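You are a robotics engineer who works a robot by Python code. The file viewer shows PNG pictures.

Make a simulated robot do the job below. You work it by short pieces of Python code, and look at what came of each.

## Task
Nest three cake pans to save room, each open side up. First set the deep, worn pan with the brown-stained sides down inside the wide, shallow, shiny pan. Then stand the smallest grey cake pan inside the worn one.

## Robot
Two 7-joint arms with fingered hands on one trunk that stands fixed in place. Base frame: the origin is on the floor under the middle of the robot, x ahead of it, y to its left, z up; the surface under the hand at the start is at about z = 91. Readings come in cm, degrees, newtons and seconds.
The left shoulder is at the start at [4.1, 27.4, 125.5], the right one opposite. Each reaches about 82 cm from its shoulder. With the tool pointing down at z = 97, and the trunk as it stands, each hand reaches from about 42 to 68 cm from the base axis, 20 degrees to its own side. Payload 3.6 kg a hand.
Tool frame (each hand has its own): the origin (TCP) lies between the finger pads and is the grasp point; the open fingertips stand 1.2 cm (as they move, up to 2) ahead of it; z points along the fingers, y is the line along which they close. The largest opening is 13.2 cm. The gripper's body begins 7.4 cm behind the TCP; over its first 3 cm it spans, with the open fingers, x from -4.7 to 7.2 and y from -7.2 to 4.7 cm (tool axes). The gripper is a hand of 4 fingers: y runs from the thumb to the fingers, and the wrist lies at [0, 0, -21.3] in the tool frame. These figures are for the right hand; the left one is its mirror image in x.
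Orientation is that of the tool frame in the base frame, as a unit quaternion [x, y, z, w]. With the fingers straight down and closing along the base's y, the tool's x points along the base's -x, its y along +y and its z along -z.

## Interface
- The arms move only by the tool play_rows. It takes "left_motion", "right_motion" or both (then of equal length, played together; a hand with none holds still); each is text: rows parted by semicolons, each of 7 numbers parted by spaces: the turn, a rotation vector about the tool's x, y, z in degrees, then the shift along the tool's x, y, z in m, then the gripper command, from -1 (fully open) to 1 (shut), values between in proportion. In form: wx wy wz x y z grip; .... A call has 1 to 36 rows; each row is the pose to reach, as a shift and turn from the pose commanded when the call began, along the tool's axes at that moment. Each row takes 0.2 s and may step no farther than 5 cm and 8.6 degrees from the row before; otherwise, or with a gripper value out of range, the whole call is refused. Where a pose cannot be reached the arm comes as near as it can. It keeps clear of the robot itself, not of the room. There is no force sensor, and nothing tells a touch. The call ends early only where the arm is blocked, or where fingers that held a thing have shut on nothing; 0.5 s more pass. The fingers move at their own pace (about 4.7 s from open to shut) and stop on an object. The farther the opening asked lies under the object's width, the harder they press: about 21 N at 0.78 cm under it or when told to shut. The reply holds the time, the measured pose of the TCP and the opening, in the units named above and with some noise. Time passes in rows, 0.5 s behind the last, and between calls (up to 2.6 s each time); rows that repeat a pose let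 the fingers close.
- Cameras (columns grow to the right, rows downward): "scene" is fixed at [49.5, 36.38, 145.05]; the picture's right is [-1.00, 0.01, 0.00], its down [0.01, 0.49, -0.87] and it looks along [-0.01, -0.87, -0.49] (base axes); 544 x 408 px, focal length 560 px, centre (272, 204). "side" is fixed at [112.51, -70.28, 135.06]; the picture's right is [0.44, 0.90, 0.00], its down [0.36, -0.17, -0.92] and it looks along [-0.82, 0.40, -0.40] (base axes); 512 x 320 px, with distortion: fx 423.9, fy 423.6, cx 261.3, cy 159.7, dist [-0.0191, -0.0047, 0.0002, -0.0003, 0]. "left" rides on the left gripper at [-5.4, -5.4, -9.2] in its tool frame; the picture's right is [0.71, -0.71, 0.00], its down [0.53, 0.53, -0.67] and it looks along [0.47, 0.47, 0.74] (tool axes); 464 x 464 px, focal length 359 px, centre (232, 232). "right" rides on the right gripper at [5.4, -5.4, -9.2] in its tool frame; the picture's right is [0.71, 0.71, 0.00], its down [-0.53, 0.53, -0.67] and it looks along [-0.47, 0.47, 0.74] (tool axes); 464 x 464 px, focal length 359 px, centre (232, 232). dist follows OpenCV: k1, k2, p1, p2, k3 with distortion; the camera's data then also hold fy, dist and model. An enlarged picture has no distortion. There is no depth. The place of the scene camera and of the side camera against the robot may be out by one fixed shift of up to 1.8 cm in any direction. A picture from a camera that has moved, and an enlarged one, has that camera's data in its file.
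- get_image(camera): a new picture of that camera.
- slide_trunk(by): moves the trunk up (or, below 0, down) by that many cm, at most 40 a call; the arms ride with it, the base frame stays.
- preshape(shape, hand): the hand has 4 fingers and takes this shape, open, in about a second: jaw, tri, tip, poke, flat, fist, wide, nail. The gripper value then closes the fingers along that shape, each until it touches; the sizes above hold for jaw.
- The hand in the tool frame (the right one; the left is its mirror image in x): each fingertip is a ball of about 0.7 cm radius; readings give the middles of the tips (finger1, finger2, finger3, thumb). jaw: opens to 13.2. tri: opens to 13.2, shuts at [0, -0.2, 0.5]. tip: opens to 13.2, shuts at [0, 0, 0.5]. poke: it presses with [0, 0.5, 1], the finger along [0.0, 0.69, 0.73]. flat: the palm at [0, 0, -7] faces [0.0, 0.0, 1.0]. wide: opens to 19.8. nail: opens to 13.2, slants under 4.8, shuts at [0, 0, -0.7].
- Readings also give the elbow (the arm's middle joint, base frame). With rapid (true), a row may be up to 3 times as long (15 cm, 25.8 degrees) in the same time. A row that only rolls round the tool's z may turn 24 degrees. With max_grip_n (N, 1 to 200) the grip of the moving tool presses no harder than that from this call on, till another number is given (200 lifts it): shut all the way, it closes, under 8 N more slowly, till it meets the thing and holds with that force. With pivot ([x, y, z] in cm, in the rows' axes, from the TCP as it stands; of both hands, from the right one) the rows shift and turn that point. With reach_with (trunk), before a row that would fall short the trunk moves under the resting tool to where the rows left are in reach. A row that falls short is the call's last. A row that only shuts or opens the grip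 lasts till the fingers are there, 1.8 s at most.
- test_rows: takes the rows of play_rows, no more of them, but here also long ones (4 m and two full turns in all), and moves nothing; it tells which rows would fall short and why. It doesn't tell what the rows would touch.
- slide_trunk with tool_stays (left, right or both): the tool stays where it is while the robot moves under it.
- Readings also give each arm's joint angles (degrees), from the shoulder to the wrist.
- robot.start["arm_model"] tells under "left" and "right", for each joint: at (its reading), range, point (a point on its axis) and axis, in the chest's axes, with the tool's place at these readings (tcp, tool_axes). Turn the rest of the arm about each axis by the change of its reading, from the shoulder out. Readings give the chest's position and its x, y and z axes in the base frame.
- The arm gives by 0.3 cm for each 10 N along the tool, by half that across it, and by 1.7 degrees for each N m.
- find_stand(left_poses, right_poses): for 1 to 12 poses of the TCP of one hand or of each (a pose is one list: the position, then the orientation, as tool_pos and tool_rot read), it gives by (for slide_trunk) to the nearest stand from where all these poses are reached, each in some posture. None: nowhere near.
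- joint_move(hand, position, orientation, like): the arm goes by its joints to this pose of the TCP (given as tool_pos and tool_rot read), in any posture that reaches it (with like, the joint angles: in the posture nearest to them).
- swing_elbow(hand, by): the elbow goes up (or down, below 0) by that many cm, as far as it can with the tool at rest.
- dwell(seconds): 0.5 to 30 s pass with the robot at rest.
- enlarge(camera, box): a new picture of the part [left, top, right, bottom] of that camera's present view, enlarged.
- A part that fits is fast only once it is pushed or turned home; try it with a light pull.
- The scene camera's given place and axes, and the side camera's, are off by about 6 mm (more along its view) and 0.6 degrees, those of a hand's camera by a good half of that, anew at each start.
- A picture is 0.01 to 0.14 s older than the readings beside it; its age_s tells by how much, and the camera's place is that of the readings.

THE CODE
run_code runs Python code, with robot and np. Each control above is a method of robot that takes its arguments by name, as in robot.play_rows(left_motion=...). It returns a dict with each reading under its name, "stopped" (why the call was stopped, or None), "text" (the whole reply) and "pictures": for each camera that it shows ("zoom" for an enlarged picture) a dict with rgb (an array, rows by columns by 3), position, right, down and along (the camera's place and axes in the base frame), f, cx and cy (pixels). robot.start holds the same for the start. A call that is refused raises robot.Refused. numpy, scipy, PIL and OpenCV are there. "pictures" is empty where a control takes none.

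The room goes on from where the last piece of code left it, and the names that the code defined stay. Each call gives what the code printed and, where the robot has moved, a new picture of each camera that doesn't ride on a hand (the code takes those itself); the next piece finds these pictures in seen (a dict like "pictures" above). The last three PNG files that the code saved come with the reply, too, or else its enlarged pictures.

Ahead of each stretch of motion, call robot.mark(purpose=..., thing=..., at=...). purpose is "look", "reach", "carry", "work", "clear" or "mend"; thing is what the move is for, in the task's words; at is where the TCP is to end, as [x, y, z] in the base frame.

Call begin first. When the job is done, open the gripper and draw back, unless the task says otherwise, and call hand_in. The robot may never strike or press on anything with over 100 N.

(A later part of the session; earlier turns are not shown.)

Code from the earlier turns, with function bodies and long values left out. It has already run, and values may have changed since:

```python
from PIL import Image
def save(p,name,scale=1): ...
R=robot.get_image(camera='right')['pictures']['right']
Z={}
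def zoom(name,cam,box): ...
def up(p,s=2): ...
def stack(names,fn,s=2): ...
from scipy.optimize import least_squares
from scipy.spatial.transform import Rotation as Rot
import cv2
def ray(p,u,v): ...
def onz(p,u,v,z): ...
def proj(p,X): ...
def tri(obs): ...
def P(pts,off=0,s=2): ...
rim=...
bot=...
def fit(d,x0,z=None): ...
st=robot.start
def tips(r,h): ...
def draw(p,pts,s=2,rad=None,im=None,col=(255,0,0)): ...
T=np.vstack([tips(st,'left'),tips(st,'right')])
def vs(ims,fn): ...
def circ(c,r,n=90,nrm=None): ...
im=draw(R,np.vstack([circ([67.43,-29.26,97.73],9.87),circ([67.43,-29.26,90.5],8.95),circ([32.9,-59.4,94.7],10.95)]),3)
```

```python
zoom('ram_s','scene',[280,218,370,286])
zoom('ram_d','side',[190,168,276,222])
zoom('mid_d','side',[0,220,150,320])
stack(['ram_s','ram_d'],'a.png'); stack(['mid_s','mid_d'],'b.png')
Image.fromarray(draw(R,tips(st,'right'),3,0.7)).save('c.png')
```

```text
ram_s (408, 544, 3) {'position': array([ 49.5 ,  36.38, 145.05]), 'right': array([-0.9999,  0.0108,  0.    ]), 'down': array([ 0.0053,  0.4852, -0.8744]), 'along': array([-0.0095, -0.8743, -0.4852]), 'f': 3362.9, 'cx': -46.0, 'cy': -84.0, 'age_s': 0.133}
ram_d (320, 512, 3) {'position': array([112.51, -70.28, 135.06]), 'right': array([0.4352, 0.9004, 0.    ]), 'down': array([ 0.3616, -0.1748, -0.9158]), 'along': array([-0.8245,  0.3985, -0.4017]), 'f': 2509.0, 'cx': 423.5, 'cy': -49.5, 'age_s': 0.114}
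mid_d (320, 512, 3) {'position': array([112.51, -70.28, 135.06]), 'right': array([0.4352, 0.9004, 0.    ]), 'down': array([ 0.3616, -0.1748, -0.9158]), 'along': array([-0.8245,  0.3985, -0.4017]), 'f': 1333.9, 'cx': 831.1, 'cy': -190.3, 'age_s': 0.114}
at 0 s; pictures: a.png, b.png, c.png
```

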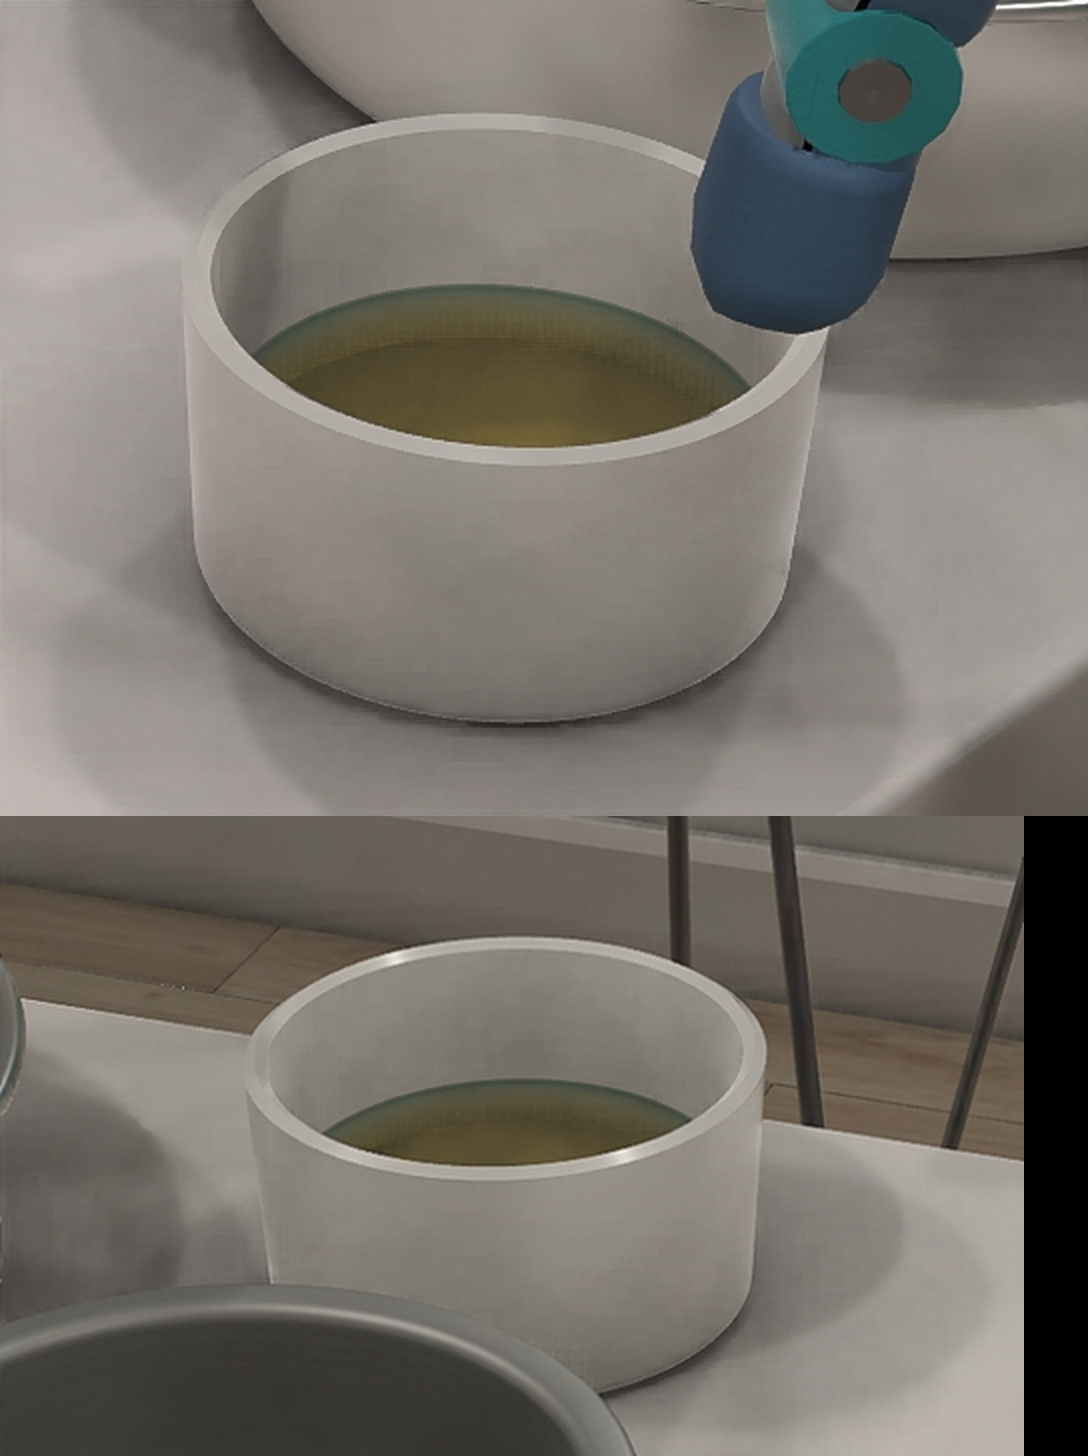

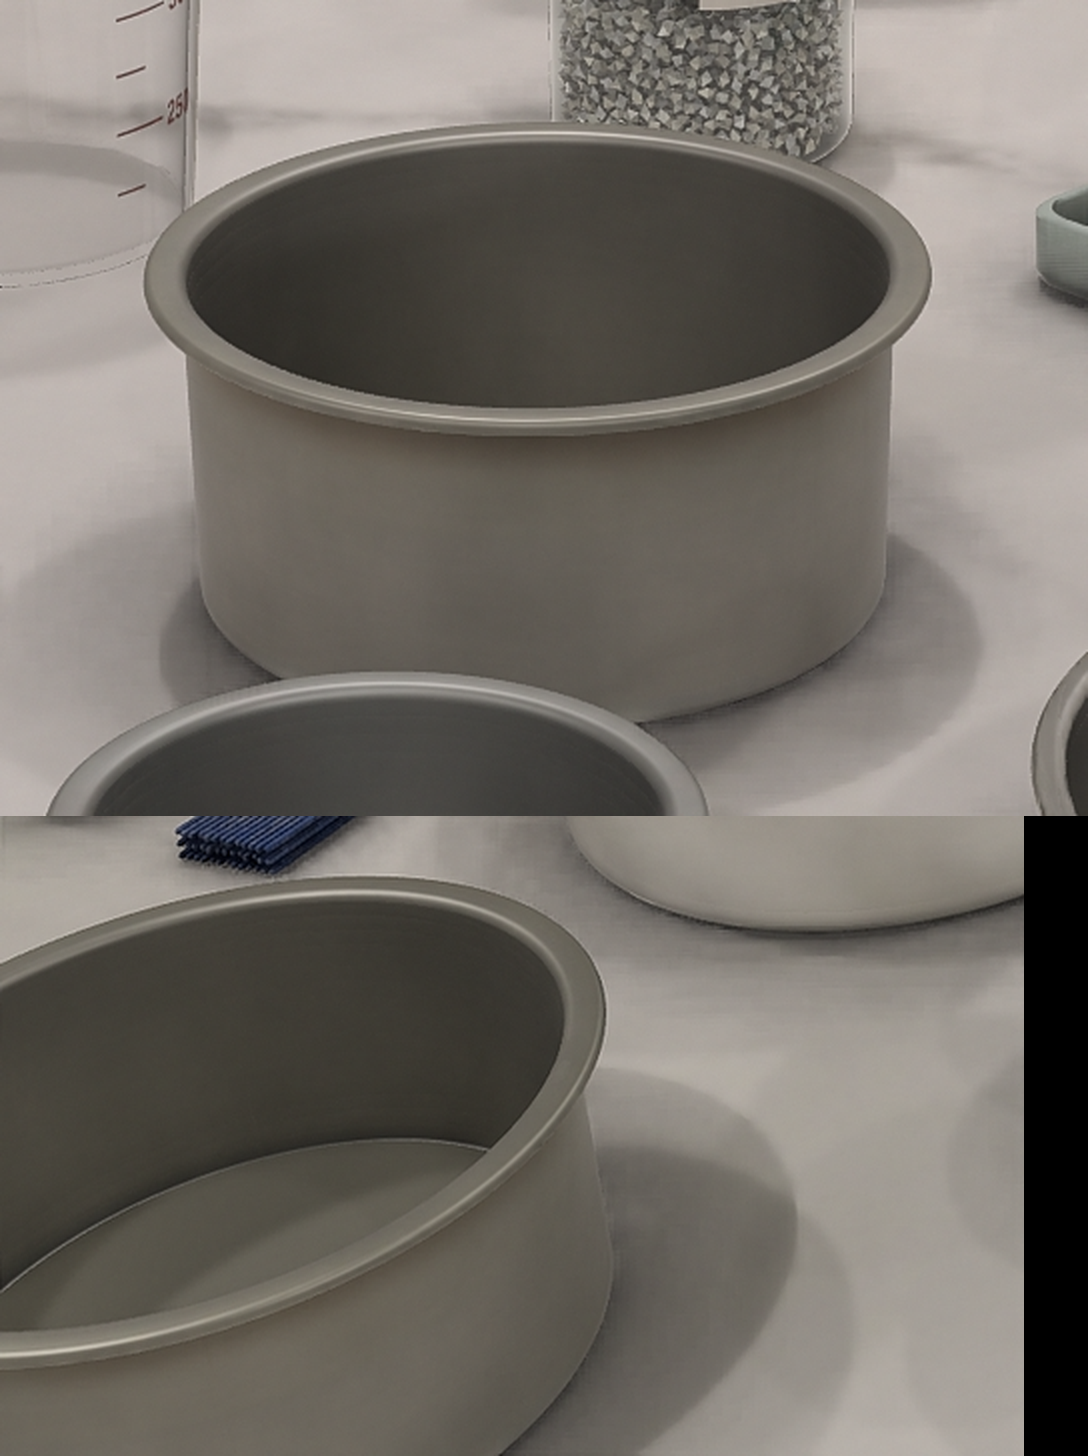

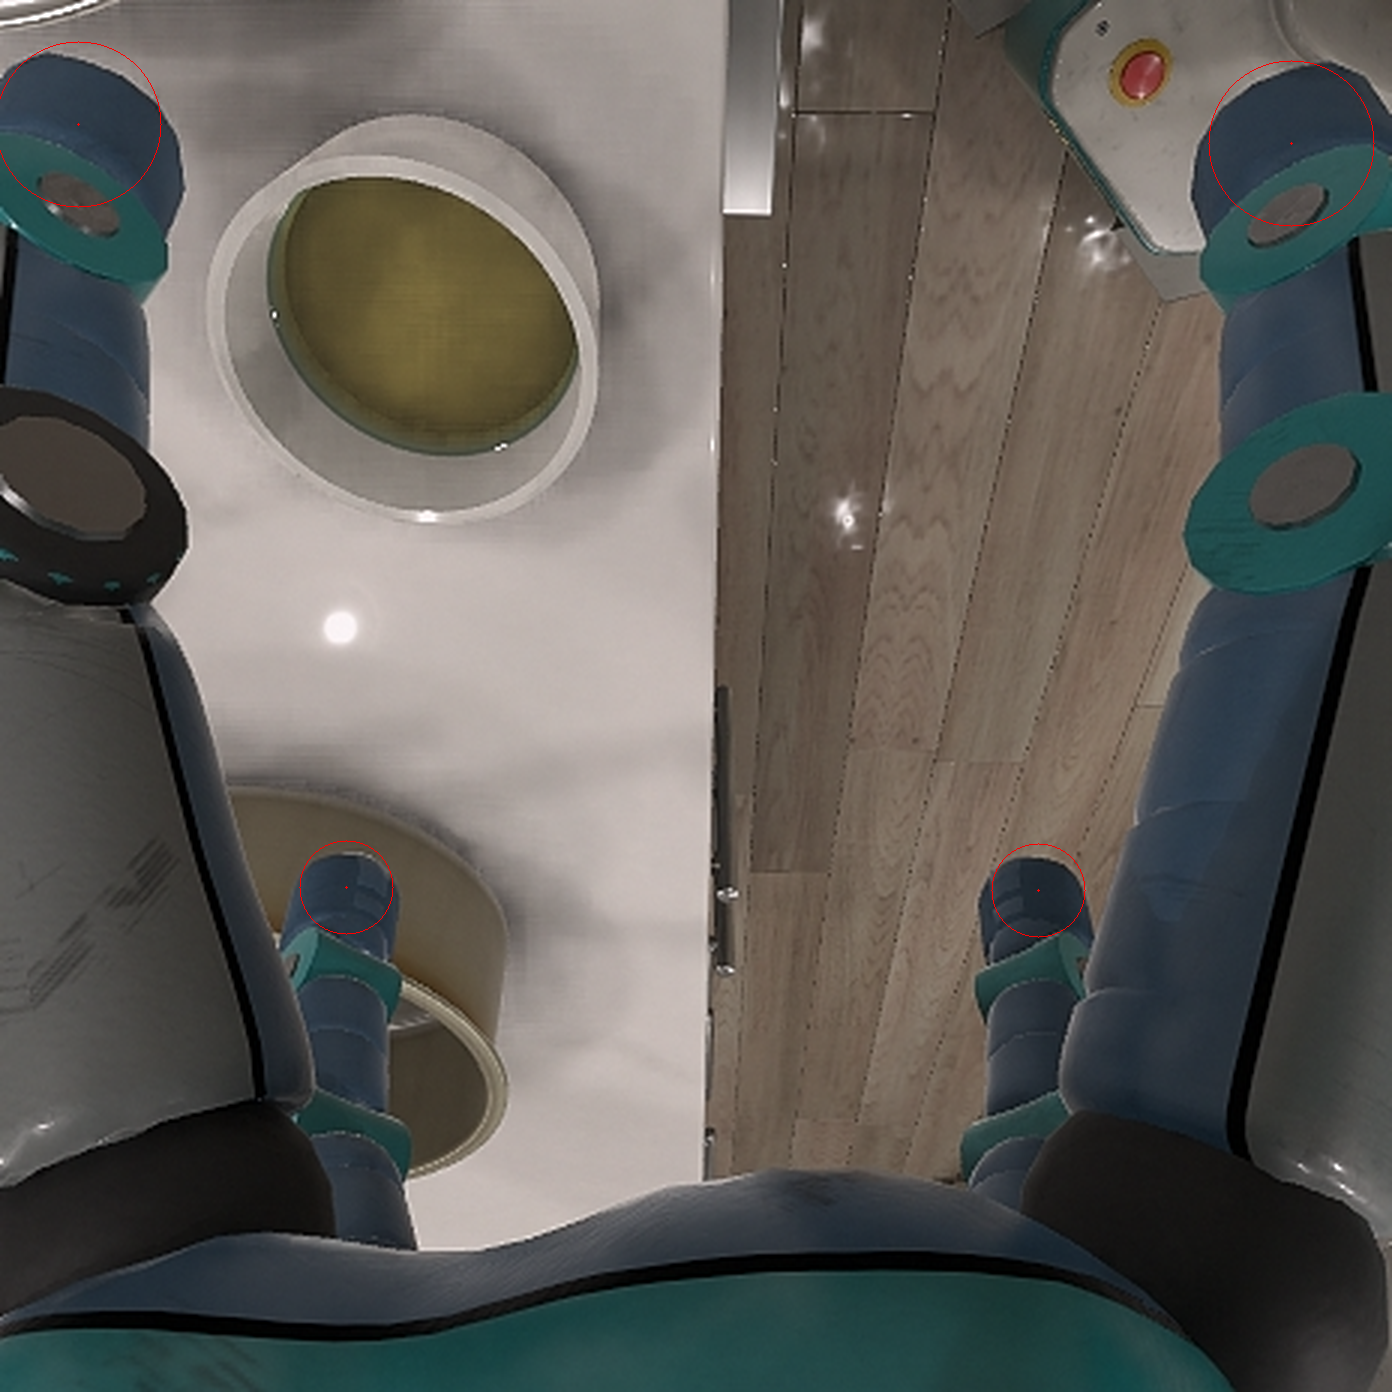

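```python
Z['r0']=R
camof=lambda n: 'scene' if n.endswith('_s') else 'side' if n.endswith('_d') else 'right'
rim['mid']={'mid_s':P([(144,287),(185,210),(320,145),(540,121),(740,143),(870,197),(932,277),(890,346),(740,413),(530,436),(330,414),(187,354)]),
 'mid_d':P([(0,962),(150,904),(360,876),(500,897),(585,955),(606,1015),(583,1095),(470,1207),(260,1322),(30,1368)],816)}
rim['ram']={'ram_s':P([(210,268),(240,205),(330,152),(480,128),(600,141),(690,174),(795,335),(750,390),(660,432),(540,447),(400,432),(290,387),(230,330)]),
 'ram_d':P([(270,1068),(300,1012),(400,964),(520,949),(640,963),(720,1005),(743,1050),(700,1110),(600,1153),(480,1166),(370,1152),(295,1115)],816),
 'r0':P([(224,310),(245,235),(300,190),(370,176),(470,200),(545,265),(579,350),(565,440),(510,492),(430,511),(330,482),(250,402)],0,3)}
rim['worn']['r0']=P([(405,980),(460,1005),(495,1045),(507,1090),(490,1138),(450,1167),(415,1177)],0,3)
bot['worn']['r0']=P([(240,787),(320,792),(390,812),(450,847),(495,895)],0,3)
TL,TR=tips(st,'left'),tips(st,'right')
tipobs=[('lh_s',TL[0],113,496),('lh_s',TL[1],627,745),('lh_s',TL[2],920,499),('lh_s',TL[3],431,305),
('rh_s',TR[2],159,1348-816),('rh_s',TR[3],513,1182-816),('rh_s',TR[1],650,1546-816),
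('lh_d',TL[3],238,541),('lh_d',TL[0],671,567),('lh_d',TL[1],701,495),('lh_d',TL[2],306,473),
('rh_d',TR[3],215,1161-640),('rh_d',TR[2],627,1206-640),('rh_d',TR[0],401,1047-640),('rh_d',TR[1],778,1083-640)]
tipobs=[(n,X,u/2,v/2) for n,X,u,v in tipobs]+[('r0',TR[2],345/3,897/3),('r0',TR[1],1032/3,901/3)]
corr={'scene':np.zeros(6),'side':np.zeros(6),'right':np.zeros(6)}
def fix(p,cam,c=None):
    c=corr[cam] if c is None else c
    M=np.c_[p['right'],p['down'],p['along']]
    M2=M@Rot.from_rotvec(np.radians(c[3:])).as_matrix()
    q=dict(p); q['position']=p['position']+M@c[:3]; q['right'],q['down'],q['along']=M2.T; return q
def rays(p,pts):
    pts=np.array(pts); d=p['along']+np.outer((pts[:,0]-p['cx'])/p['f'],p['right'])+np.outer((pts[:,1]-p['cy'])/p.get('fy',p['f']),p['down'])
    return d/np.linalg.norm(d,axis=1)[:,None]
def sil(p,pts,c,Rm,rm,rot=None):
    d=rays(p,pts); o=p['position']-np.array(c)
    if rot is not None: d=rot.inv().apply(d); o=rot.inv().apply(o)
    t=-o[2]/d[:,2]; X=o+t[:,None]*d; rr=np.hypot(X[:,0],X[:,1]); e=X/rr[:,None]
    tg=np.c_[-e[:,1],e[:,0],0*rr]; n=np.cross(tg,d); n/=np.linalg.norm(n,axis=1)[:,None]
    return (rr-Rm)*np.abs((n*e).sum(1))-rm
names=['worn','small','shiny','mid','ram']
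init={'worn':[67.4,-28,9.7,98.3],'small':[55.9,-51,5.8,98.3],'shiny':[33,-58,10.7,95.7],'mid':[54,-78,8.3,98.3],'ram':[41,-40,4,95.5]}
def BA():
    def unpack(q):
        C={'scene':q[0:6],'side':q[6:12],'right':q[12:18]}; sh=q[18:21]
        O={k:q[21+4*i:25+4*i] for i,k in enumerate(names)}
        B=dict(zip(['worn','small','shiny'],q[41:44])); return C,sh,O,B,q[44]
    def res(q):
        C,sh,O,B,zt=unpack(q); r=[]
        F={n:fix(Z[n],camof(n),C[camof(n)]) for n in Z}
        for k in names:
            for n,pts in rim[k].items():
                r+=list(sil(F[n],pts,[O[k][0],O[k][1],O[k][3]],O[k][2],0 if k=='ram' else 0.2)/0.05)
        for k in bot:
            for n,pts in bot[k].items():
                r+=list(sil(F[n],pts,[O[k][0],O[k][1],zt+0.5],B[k],0.5)/0.08)
        for n,X,u,v in tipobs:
            p=F[n]; r+=list((proj(p,X)[0]-[u,v])*((X-p['position'])@p['along'])/p['f']/0.12)
        for cam in ['scene','side']:
            p=st['pictures'][cam]; M=np.c_[p['right'],p['down'],p['along']]
            r+=list((C[cam][:3]-M.T@sh)/[0.4,0.4,0.7])+list(C[cam][3:]/0.4)
        r+=list(C['right'][:3]/0.25)+list(C['right'][3:]/0.25)+list(sh/1.0)
        return np.array(r)
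    q0=np.r_[np.zeros(21),np.concatenate([init[k] for k in names]),8.5,4.6,9.6,90.8]
    s=least_squares(res,q0); C,sh,O,B,zt=unpack(s.x)
    sd=np.sqrt(np.diag(np.linalg.inv(s.jac.T@s.jac)))
    print('rms',np.std(s.fun),'max',np.abs(s.fun).max()); print({k:v.round(2) for k,v in C.items()},sh.round(2))
    for i,k in enumerate(names): print(k,O[k].round(2),sd[21+4*i:25+4*i].round(2),B.get(k))
    print('table',zt,sd[44]); corr.update(C); return O,B,zt
O,B,zt=BA()
```

```text
rms 0.7159575947305649 max 2.8994917159677445
{'scene': array([-0.15,  0.04, -1.78,  0.17, -0.08, -0.66]), 'side': array([ 0.78, -0.4 ,  0.7 ,  0.27,  0.38,  0.18]), 'right': array([ 0.01, -0.22, -0.18, -0.11,  0.19, -0.03])} [0.03 0.94 0.37]
worn [ 67.58 -28.07   9.58  98.33] [0.09 0.09 0.02 0.06] 8.431651347485726
small [ 56.22 -51.32   5.67  98.33] [0.08 0.08 0.02 0.06] 4.656116381838071
shiny [ 33.51 -58.15  10.57  95.82] [0.08 0.09 0.03 0.07] 9.548283592462552
mid [ 54.28 -76.94   8.29  98.29] [0.12 0.13 0.03 0.07] None
ram [ 40.61 -40.54   4.07  95.57] [0.06 0.06 0.02 0.06] None
table 90.95162226135453 0.07613228042797829
at 0 s; pictures: none, as the robot has not moved
```

```python
from scipy.spatial.transform import Slerp
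from scipy.interpolate import PchipInterpolator, CubicSpline
R0=Rot.from_quat([0,1,0,0])
cmd={'p':np.array(st['right_tool_pos'],float),'R':R0}
def gv(w): return float(np.clip(1-2*w/13.2,-1,1))
def rows_of(poses,base=None):
    b=base or cmd; out=[]
    for p,Rr,g in poses:
        w=np.degrees((b['R'].inv()*Rr).as_rotvec()); d=b['R'].inv().apply(np.array(p)-b['p'])/100
        out.append(' '.join(f'{x:.5f}' for x in [*w,*d,g]))
    return '; '.join(out)
def steps(poses):
    ps=[(cmd['p'],cmd['R'])]+[(np.array(p),r) for p,r,g in poses]
    return max(np.linalg.norm(a[0]-b[0]) for a,b in zip(ps,ps[1:])),max(np.degrees((a[1].inv()*b[1]).magnitude()) for a,b in zip(ps,ps[1:]))
def play(poses,**kw):
    global last
    print('steps',np.round(steps(poses),2),len(poses))
    last=robot.play_rows(right_motion=rows_of(poses),**kw)
    cmd['p'],cmd['R']=np.array(poses[-1][0],float),poses[-1][1]
    print('stopped',last['stopped']); print('\n'.join(l for l in last['text'].split('\n') if not l.startswith('left_')))
    print('err',np.round(np.array(last['right_tool_pos'])-cmd['p'],2),np.round(np.degrees((Rot.from_quat(last['right_tool_rot'])*cmd['R'].inv()).as_rotvec()),2))
    return last
def ease(n):
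    t=np.arange(1,n+1)/n; return t*t*(3-2*t)
def bez(pts,s):
    pts=[np.array(p,float) for p in pts]
    while len(pts)>1: pts=[a+(b-a)*s for a,b in zip(pts,pts[1:])]
    return pts[0]
def path(pts,R1,g,n,start=None):
    b=start or cmd; sl=Slerp([0,1],Rot.concatenate([b['R'],R1]))
    return [(bez([b['p']]+list(pts),s),sl(min(1,s)),g) for s in ease(n)]
def Rg(alpha,yaw=0): return Rot.from_euler('z',yaw,degrees=True)*Rot.from_euler('y',-alpha,degrees=True)*Rot.from_euler('z',45,degrees=True)*R0
Rw=Rg(30); print(Rw.apply([0,0,1]),Rw.apply([5.4,-5.4,-9.2]))
G=np.array([67.58-8.95-0.15,-28.07,98.55-0.45])
pre=G-5.5*Rw.apply([0,0,1])
ap=path([[48,-30,110],pre],Rw,gv(4.6),16)
print(steps(ap))
test=ap+[(G,Rw,0),(G+[0,0,12],Rg(35),1),([42,-42,110],Rg(35),1),([24.4,-58.15,108],Rg(35),1),([24.4,-58.15,98.2],Rg(35),1),([21,-58.15,105],Rg(30),1)]
print(robot.test_rows(right_motion=rows_of(test))['text'])
```

```text
[ 5.00000000e-01 -2.77555756e-17 -8.66025404e-01] [-4.6        -7.63675324  7.96743371]
(np.float64(2.4380587229518764), np.float64(5.003252020328375))
every row is in reach
right fingertips at the last pose, as now bent (base frame): [[16.7, -63.3, 102.2], [16.7, -53.1, 102.2], [25.5, -53.1, 107.3], [25.6, -63.3, 107.4]]
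at 0 s; pictures: scene, side
```

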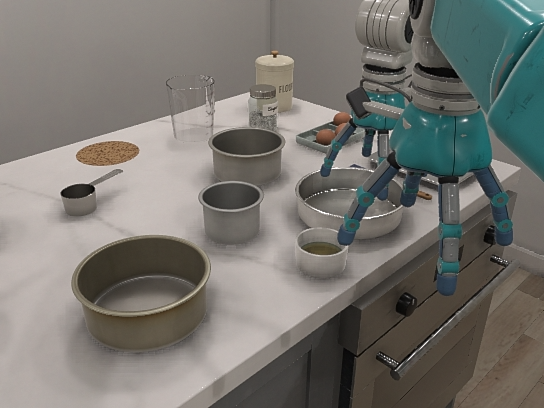

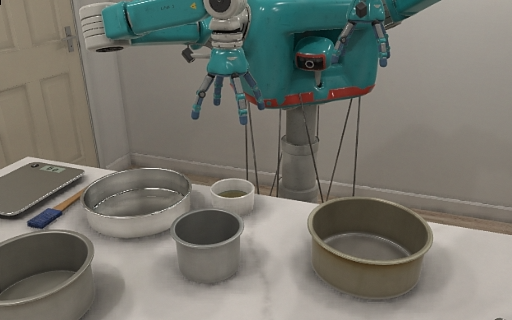

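```python
robot.mark(purpose='reach',thing='deep, worn pan with the brown-stained sides',at=[round(float(x),1) for x in G])
ap=path([pre-8*Rw.apply([0,0,1]),pre],Rw,gv(4.6),15)
play(ap)
Z['r1']=robot.get_image(camera='right')['pictures']['right']
def boxat(cam,X,half):
    p=fix(st['pictures'][cam],cam); uv=proj(p,np.array(X,float))[0]; h=half*p['f']/((np.array(X)-p['position'])@p['along'])
    H,W=p['rgb'].shape[:2]
    return [int(max(0,uv[0]-h*W/H)),int(max(0,uv[1]-h)),int(min(W,uv[0]+h*W/H)),int(min(H,uv[1]+h))]
def zoom(name,cam,box):
    Z[name]=robot.enlarge(camera=cam,box=box)['pictures']['zoom']; return Z[name]
zoom('g1_s','scene',boxat('scene',pre,8)); zoom('g1_d','side',boxat('side',pre,8))
F=lambda n: fix(Z[n],camof(n))
wr=circ([67.58,-28.07,98.33],9.78)
vs([draw(F(n),wr,2,im=draw(F(n),tips(last,'right'),2,0.7),col=(0,255,0)) for n in ['g1_s','g1_d']],'a.png')
vs([draw(F(n),wr,2,im=draw(F(n),tips(last,'right'),2,0.7),col=(0,255,0)) for n in ['r1']],'b.png')
```

```text
steps [2.88 5.36] 15
stopped None
time_s: 4.2
right_tool_pos: [55.41, -28.18, 103.12]
right_tool_rot: [-0.37, 0.892, -0.099, 0.239]
right_grip_width: 4.5
right_shape: jaw
right_fingertips: [[2.97, 0.04, 0.54], [0.0, 2.88, 0.49], [-3.08, 0.02, 0.56], [-0.05, -3.08, 0.49]]
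right_joint angles: [58.3, 59.3, -50.4, 105.8, 56.8, -79.9, -79.8]
right_elbow: [25.75, -49.46, 118.63]
right joints allow a turn about the tool's z of: [320.0, -100.0]
trunk travel left (down, up): [-50.5, 17.1]
chest position: [0.35, -0.06, 122.86]
chest axes: [[0.9999, 0.0001, -0.0102], [-0.0001, 1.0, 0.0001], [0.0102, -0.0001, 0.9999]]
err [-0.32 -0.11  0.26] [-0.01  0.01  0.05]
at 4 s; pictures: scene, side, a.png, b.png
```

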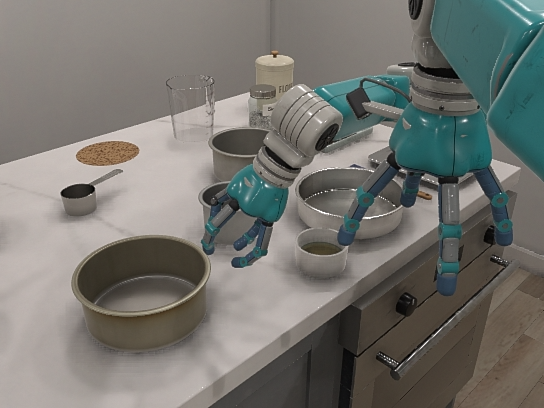

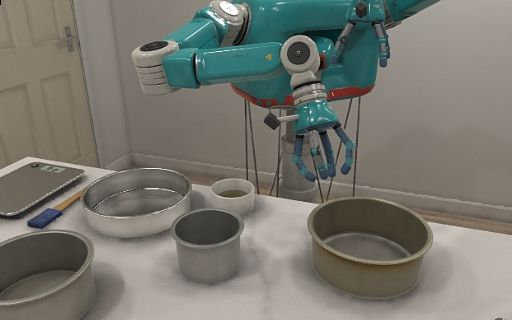

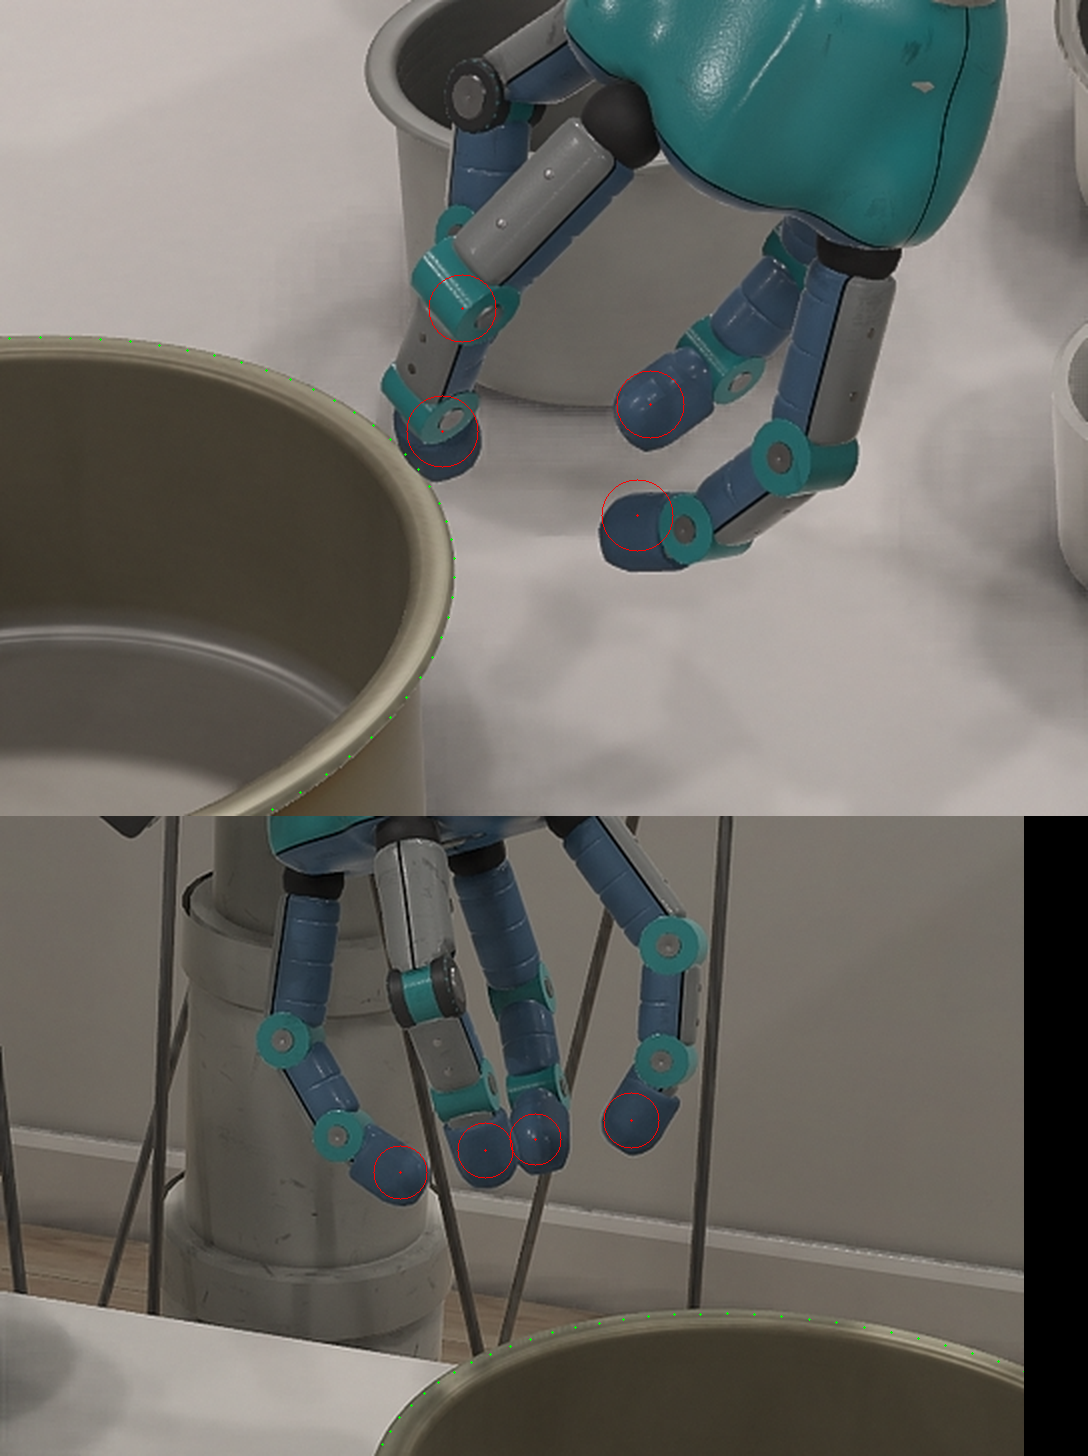

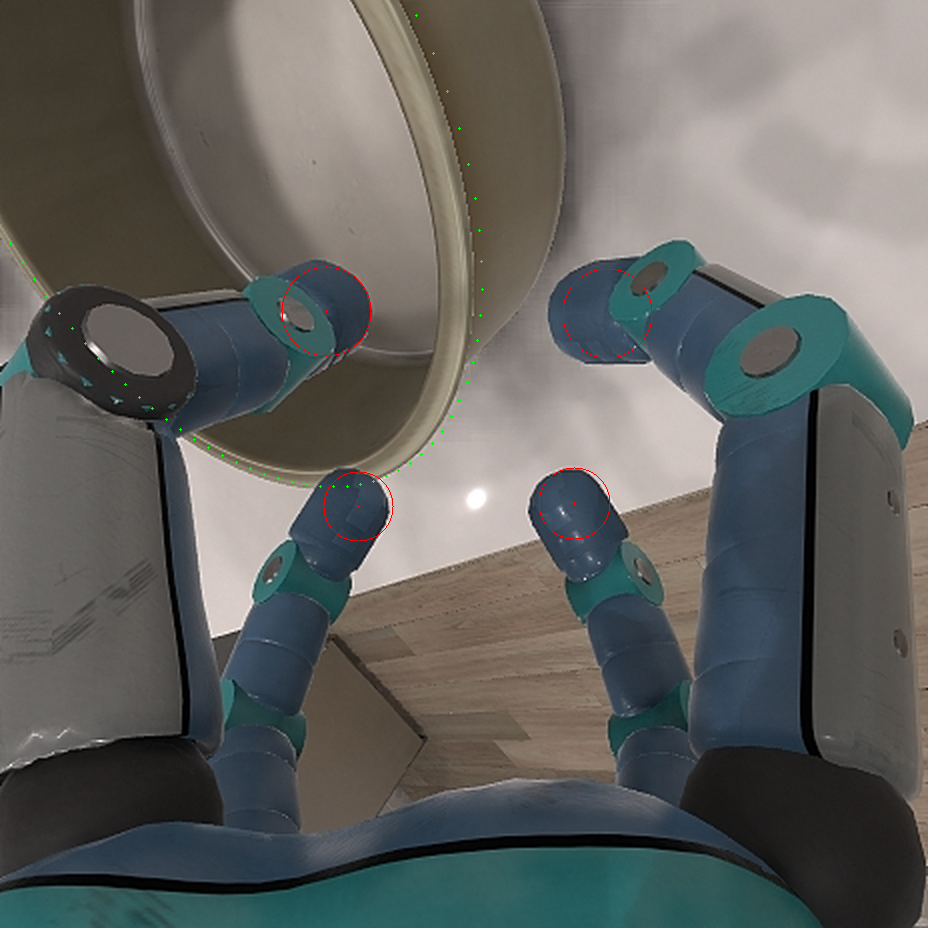

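```python
def meas(n=5):
    rs=[robot.get_image(camera='right') for _ in range(n)]
    if 'right_tool_pos' not in rs[0]: return np.array(last['right_tool_pos'])
    a=np.array([r['right_tool_pos'] for r in rs]); print('meas',a.mean(0).round(2),a.std(0).round(2)); return a.mean(0)
m=meas(); print(m, Z['r1']['position']-Rw.apply([5.4,-5.4,-9.2]))
cmd['p']=m
Rw=Rg(32)
G=np.array([58.45,-28.07,97.28])
ds=path([G],Rw,gv(3.8),6)
play(ds+[(G,Rw,1.0)]*2)
def look(tag,X,half,extra=None):
    Z[tag+'r']=robot.get_image(camera='right')['pictures']['right']
    zoom(tag+'_s','scene',boxat('scene',X,half)); zoom(tag+'_d','side',boxat('side',X,half))
    show(tag,extra)
def show(tag,extra=None):
    def one(n):
        im=draw(F(n),tips(last,'right'),2,0.7)
        return im if extra is None else draw(F(n),extra,2,im=im,col=(0,255,0))
    vs([one(tag+'_s'),one(tag+'_d')],'a.png'); vs([one(tag+'r')],'b.png')
look('g2',[65,-28,96],10,wr)
```

```text
[ 55.41 -28.18 103.12] [ 55.5        -28.04324676 103.27256629]
steps [1.59 0.48] 8
stopped None
time_s: 8.2
right_tool_pos: [58.69, -28.12, 97.21]
right_tool_rot: [-0.369, 0.889, -0.104, 0.249]
right_grip_width: 1.23
right_shape: jaw
right_fingertips: [[1.16, -0.05, 0.46], [0.02, 1.16, 0.48], [-0.9, -0.02, 0.59], [0.01, -1.11, 0.45]]
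right_joint angles: [55.2, 53.8, -53.9, 96.4, 49.9, -71.6, -82.2]
right_elbow: [26.6, -48.0, 115.55]
right joints allow a turn about the tool's z of: [320.0, -100.0]
trunk travel left (down, up): [-50.5, 17.1]
chest position: [0.35, -0.06, 122.86]
chest axes: [[0.9999, 0.0, -0.0102], [0.0, 1.0, 0.0001], [0.0102, -0.0001, 0.9999]]
err [ 0.24 -0.05 -0.07] [-0.11  0.68  0.05]
at 8 s; pictures: scene, side, a.png, b.png
```

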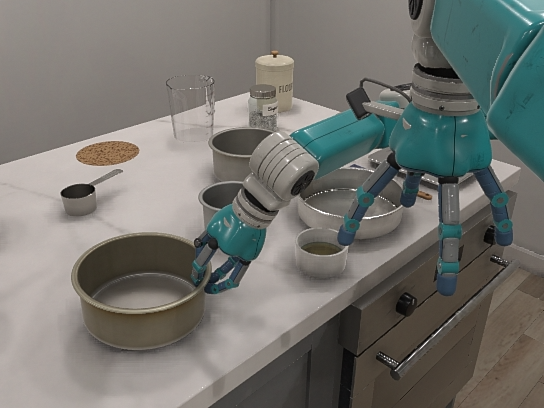

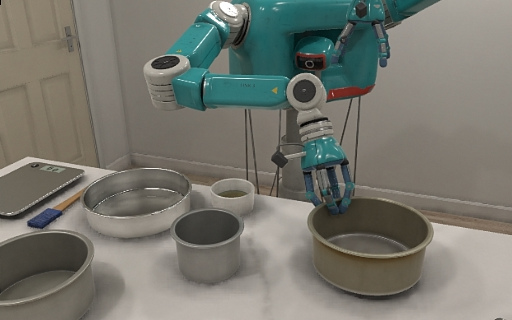

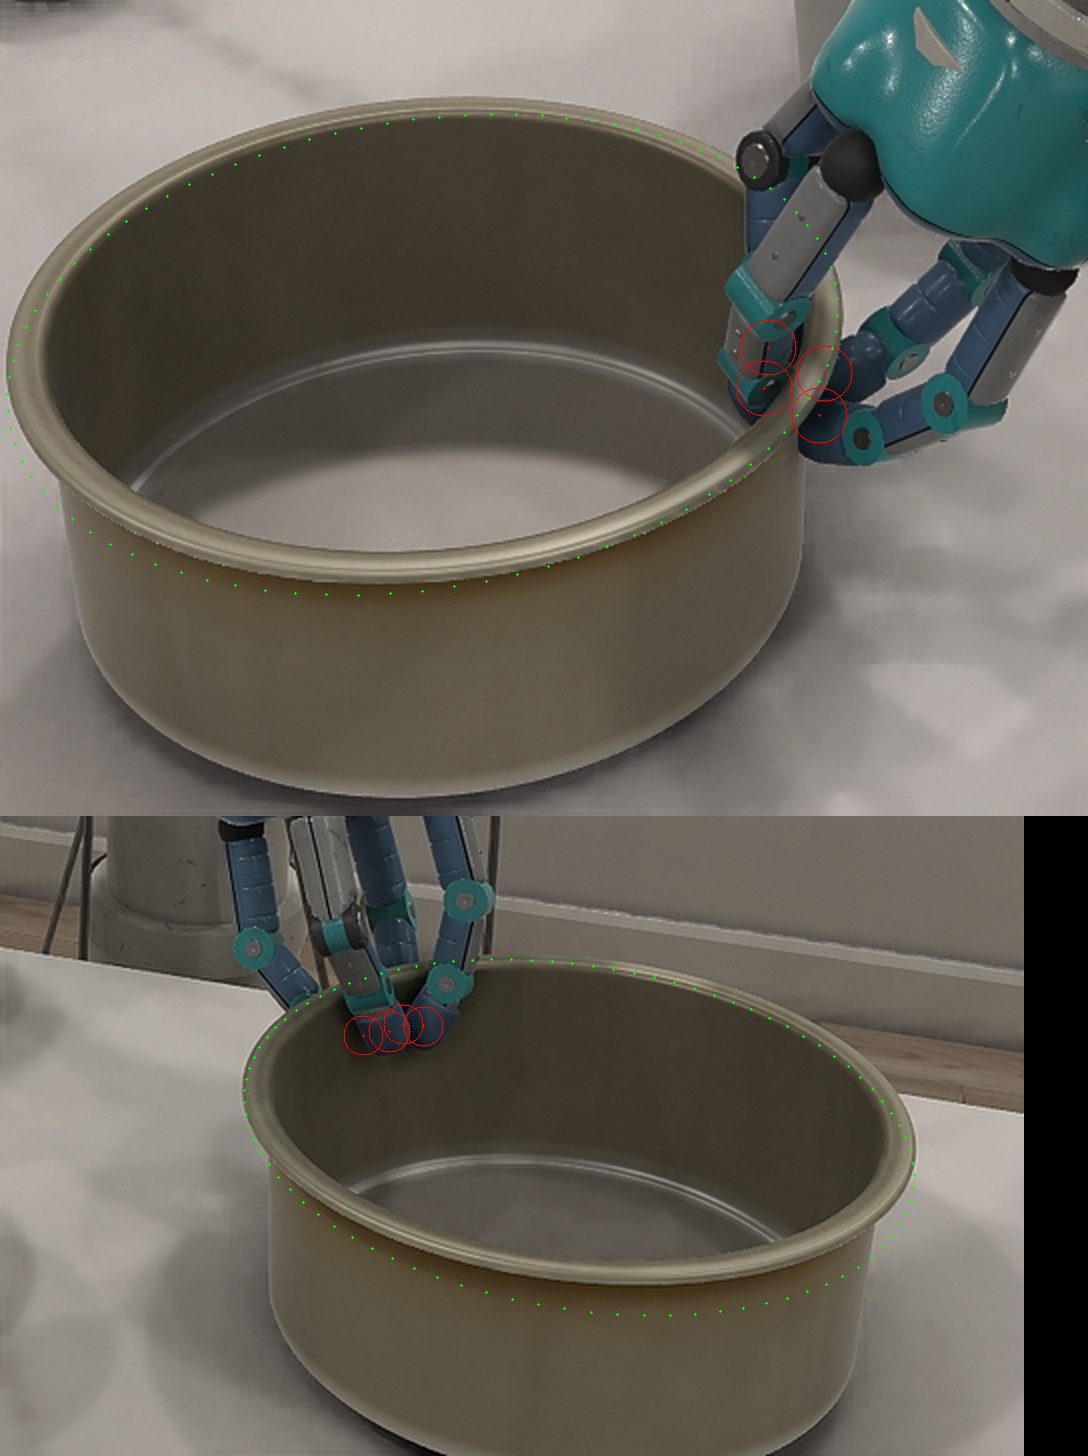

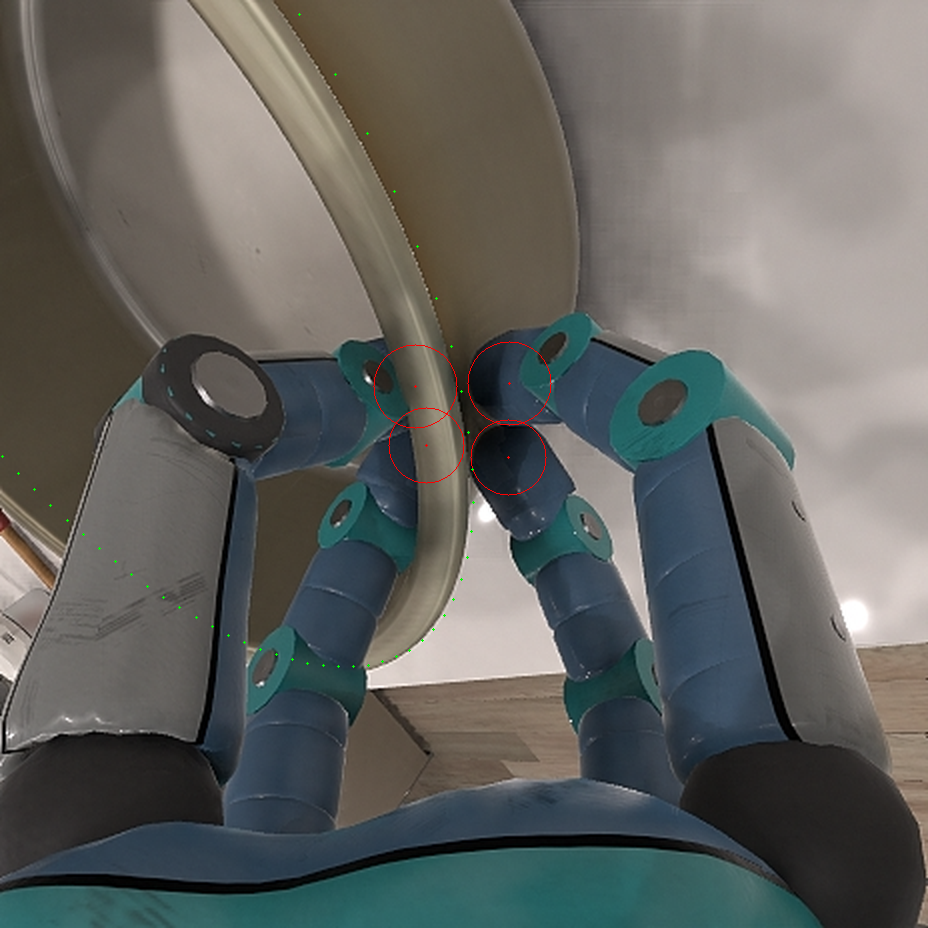

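```python
cmd['p']=cmd['p']+[0.12,0,0]
robot.mark(purpose='carry',thing='deep, worn pan into the wide, shallow, shiny pan',at=[24.4,-58.2,97.5])
p0=cmd['p'].copy()
play(path([p0+[0,0,6],p0+[-1.5,-0.8,10.5]],Rg(30),1.0,8))
look('l1',[63,-29,105],11,wr+[-1.5,-0.8,10.5])
```

```text
steps [1.99 0.37] 8
stopped None
time_s: 10.2
right_tool_pos: [57.1, -28.61, 107.7]
right_tool_rot: [-0.371, 0.893, -0.098, 0.237]
right_grip_width: 1.31
right_shape: jaw
right_fingertips: [[0.81, -0.04, 0.26], [0.0, 0.89, 0.32], [-0.9, -0.02, 0.59], [-0.01, -1.18, 0.29]]
right_joint angles: [63.5, 59.5, -48.4, 101.5, 61.9, -83.0, -83.9]
right_elbow: [27.1, -49.34, 120.74]
right joints allow a turn about the tool's z of: [290.0, -90.0]
trunk travel left (down, up): [-50.5, 17.1]
chest position: [0.38, -0.07, 122.86]
chest axes: [[0.9999, 0.0, -0.0105], [0.0, 1.0, 0.0001], [0.0105, -0.0001, 0.9999]]
err [ 0.03  0.26 -0.08] [-0.01  0.29  0.12]
at 10 s; pictures: scene, side, a.png, b.png
```

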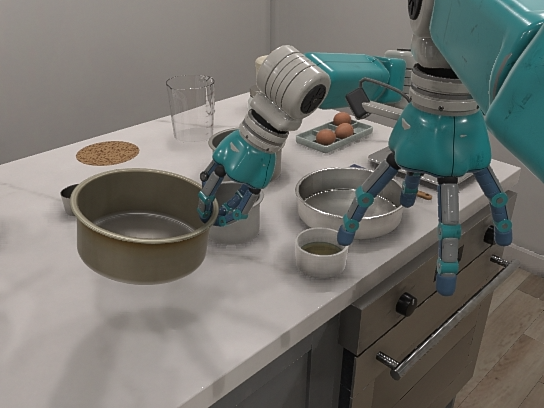

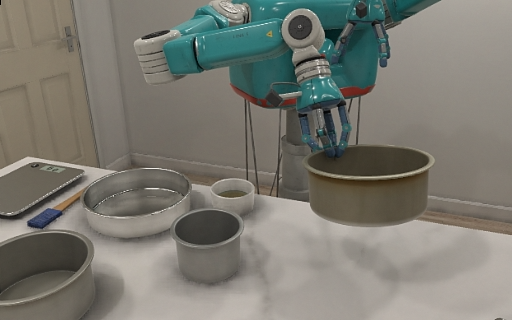

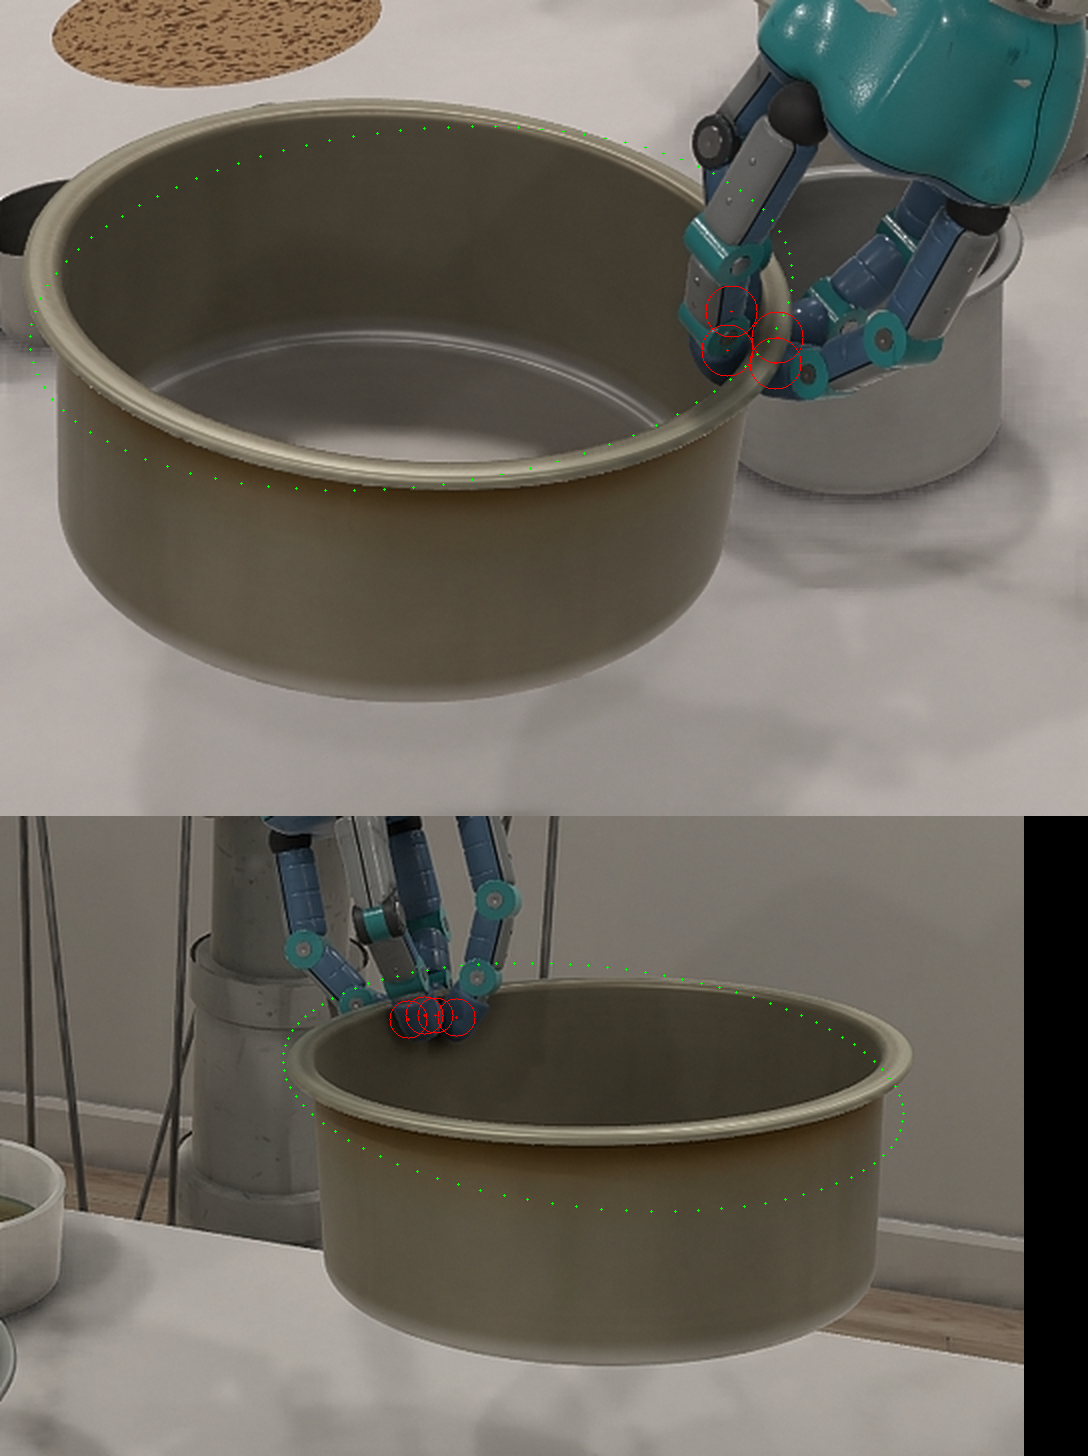

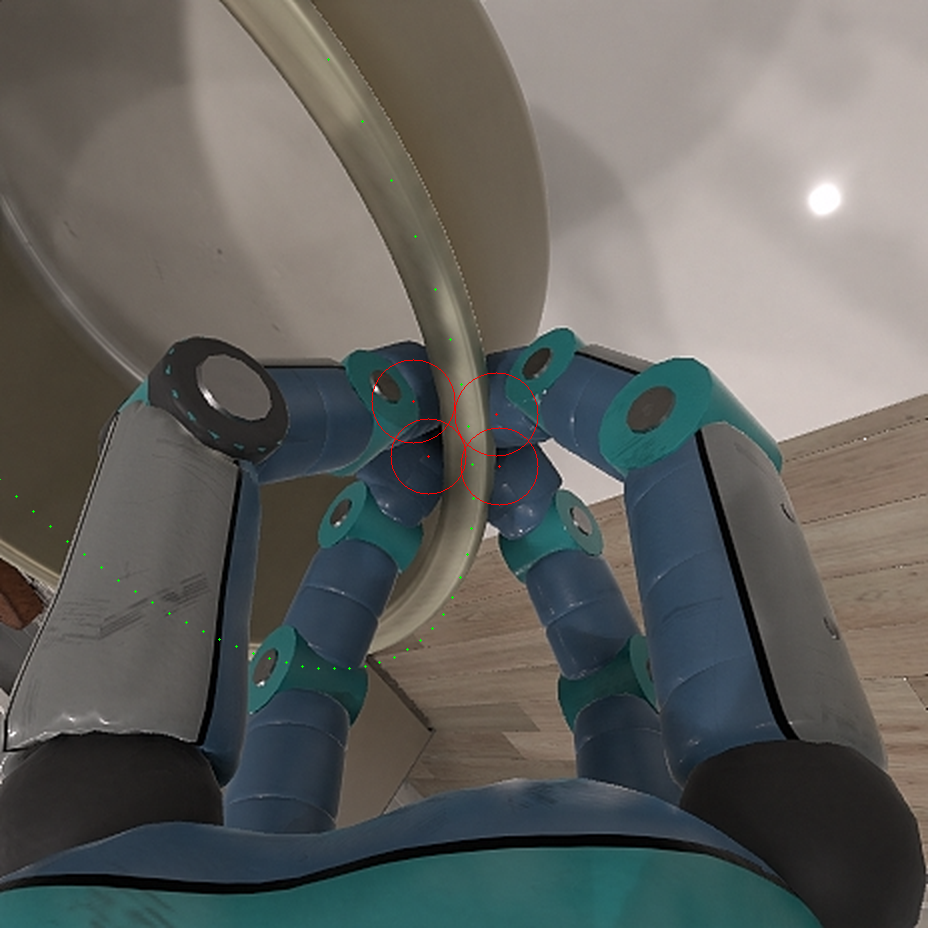

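```python
def fitpose(rimpts,botpts,k,c0):
    Rm=O[k][2]; h=O[k][3]-(zt+0.5)
    def res(q):
        rot=Rot.from_rotvec(np.radians([q[3],q[4],0])); r=[]
        for n,pts in rimpts.items(): r+=list(sil(F(n),pts,q[:3],Rm,0.2,rot))
        for n,pts in botpts.items(): r+=list(sil(F(n),pts,q[:3]-rot.apply([0,0,h]),B[k],0.5,rot))
        return r
    s=least_squares(res,list(c0)+[0,0]); print(k,s.x.round(2),'rms',np.std(s.fun).round(3)); return s.x[:3],Rot.from_rotvec(np.radians([s.x[3],s.x[4],0]))
c,rot=fitpose({'l1_s':P([(24,270),(45,205),(120,145),(240,108),(370,98),(500,109),(620,145),(700,192),(790,330),(745,410),(630,465),(460,489),(300,474),(160,432),(60,360)]),
 'l1_d':P([(293,1065),(320,1028),(500,983),(600,978),(740,985),(850,1009),(912,1055),(882,1098),(760,1133),(590,1146),(430,1135),(320,1100)],816)},
 {'l1_s':P([(75,560),(140,632),(260,684),(410,702),(560,685),(670,635),(715,570)]),'l1_d':P([(335,1295),(400,1337),(500,1359),(600,1365),(720,1356),(820,1325),(868,1283)],816)},'worn',[66,-29,110])
tcp=np.array(last['right_tool_pos']); Rm_=Rot.from_quat(last['right_tool_rot'])
print(Z['l1r']['position']-Rm_.apply([5.4,-5.4,-9.2]),cmd['p'])
tp=rot.inv().apply(tips(last,'right')-c); print(tp.round(2),np.hypot(tp[:,0],tp[:,1]).round(2))
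print(rot.inv().apply(tcp-c))
print(robot.get_image(camera='right').keys())
```

```text
worn [ 65.94 -28.58 109.39  -0.2  -10.03] rms 0.068
[ 57.15354112 -28.64567046 107.69747475] [ 57.07 -28.87 107.78]
[[-9.42 -0.63 -0.55]
 [-9.48  0.6  -0.63]
 [-8.18  0.6  -0.45]
 [-8.1  -0.86 -0.11]] [9.44 9.5  8.21 8.15]
[-8.99408693 -0.02945547 -0.12057373]
dict_keys(['stopped', 'text', 'taken', 'pictures'])
at 10 s; pictures: none, as the robot has not moved
```

```python
look('l2',[63,-29,105],11,circ(c,9.78,nrm=rot))
for s in ['_s','_d','r']:
    a=cv2.cvtColor(Z['l1'+s]['rgb'],cv2.COLOR_RGB2GRAY); b=cv2.cvtColor(Z['l2'+s]['rgb'],cv2.COLOR_RGB2GRAY)
    print(s,np.abs(a.astype(int)-b).mean(),(np.abs(a.astype(int)-b)>25).mean())
zoom('t_s','scene',boxat('scene',tcp,4));zoom('t_d','side',boxat('side',tcp,4)); zoom('tr','right',[170,150,290,270])
stack(['t_s','t_d'],'c.png'); stack(['tr'],'b.png')
print(robot.get_image(camera='right')['text'])
```

```text
_s 0.7633947880622838 0.0
_d 0.755401611328125 0.0
r 8.731472019916765 0.0
taken
at 10 s; pictures: a.png, c.png, b.png
```

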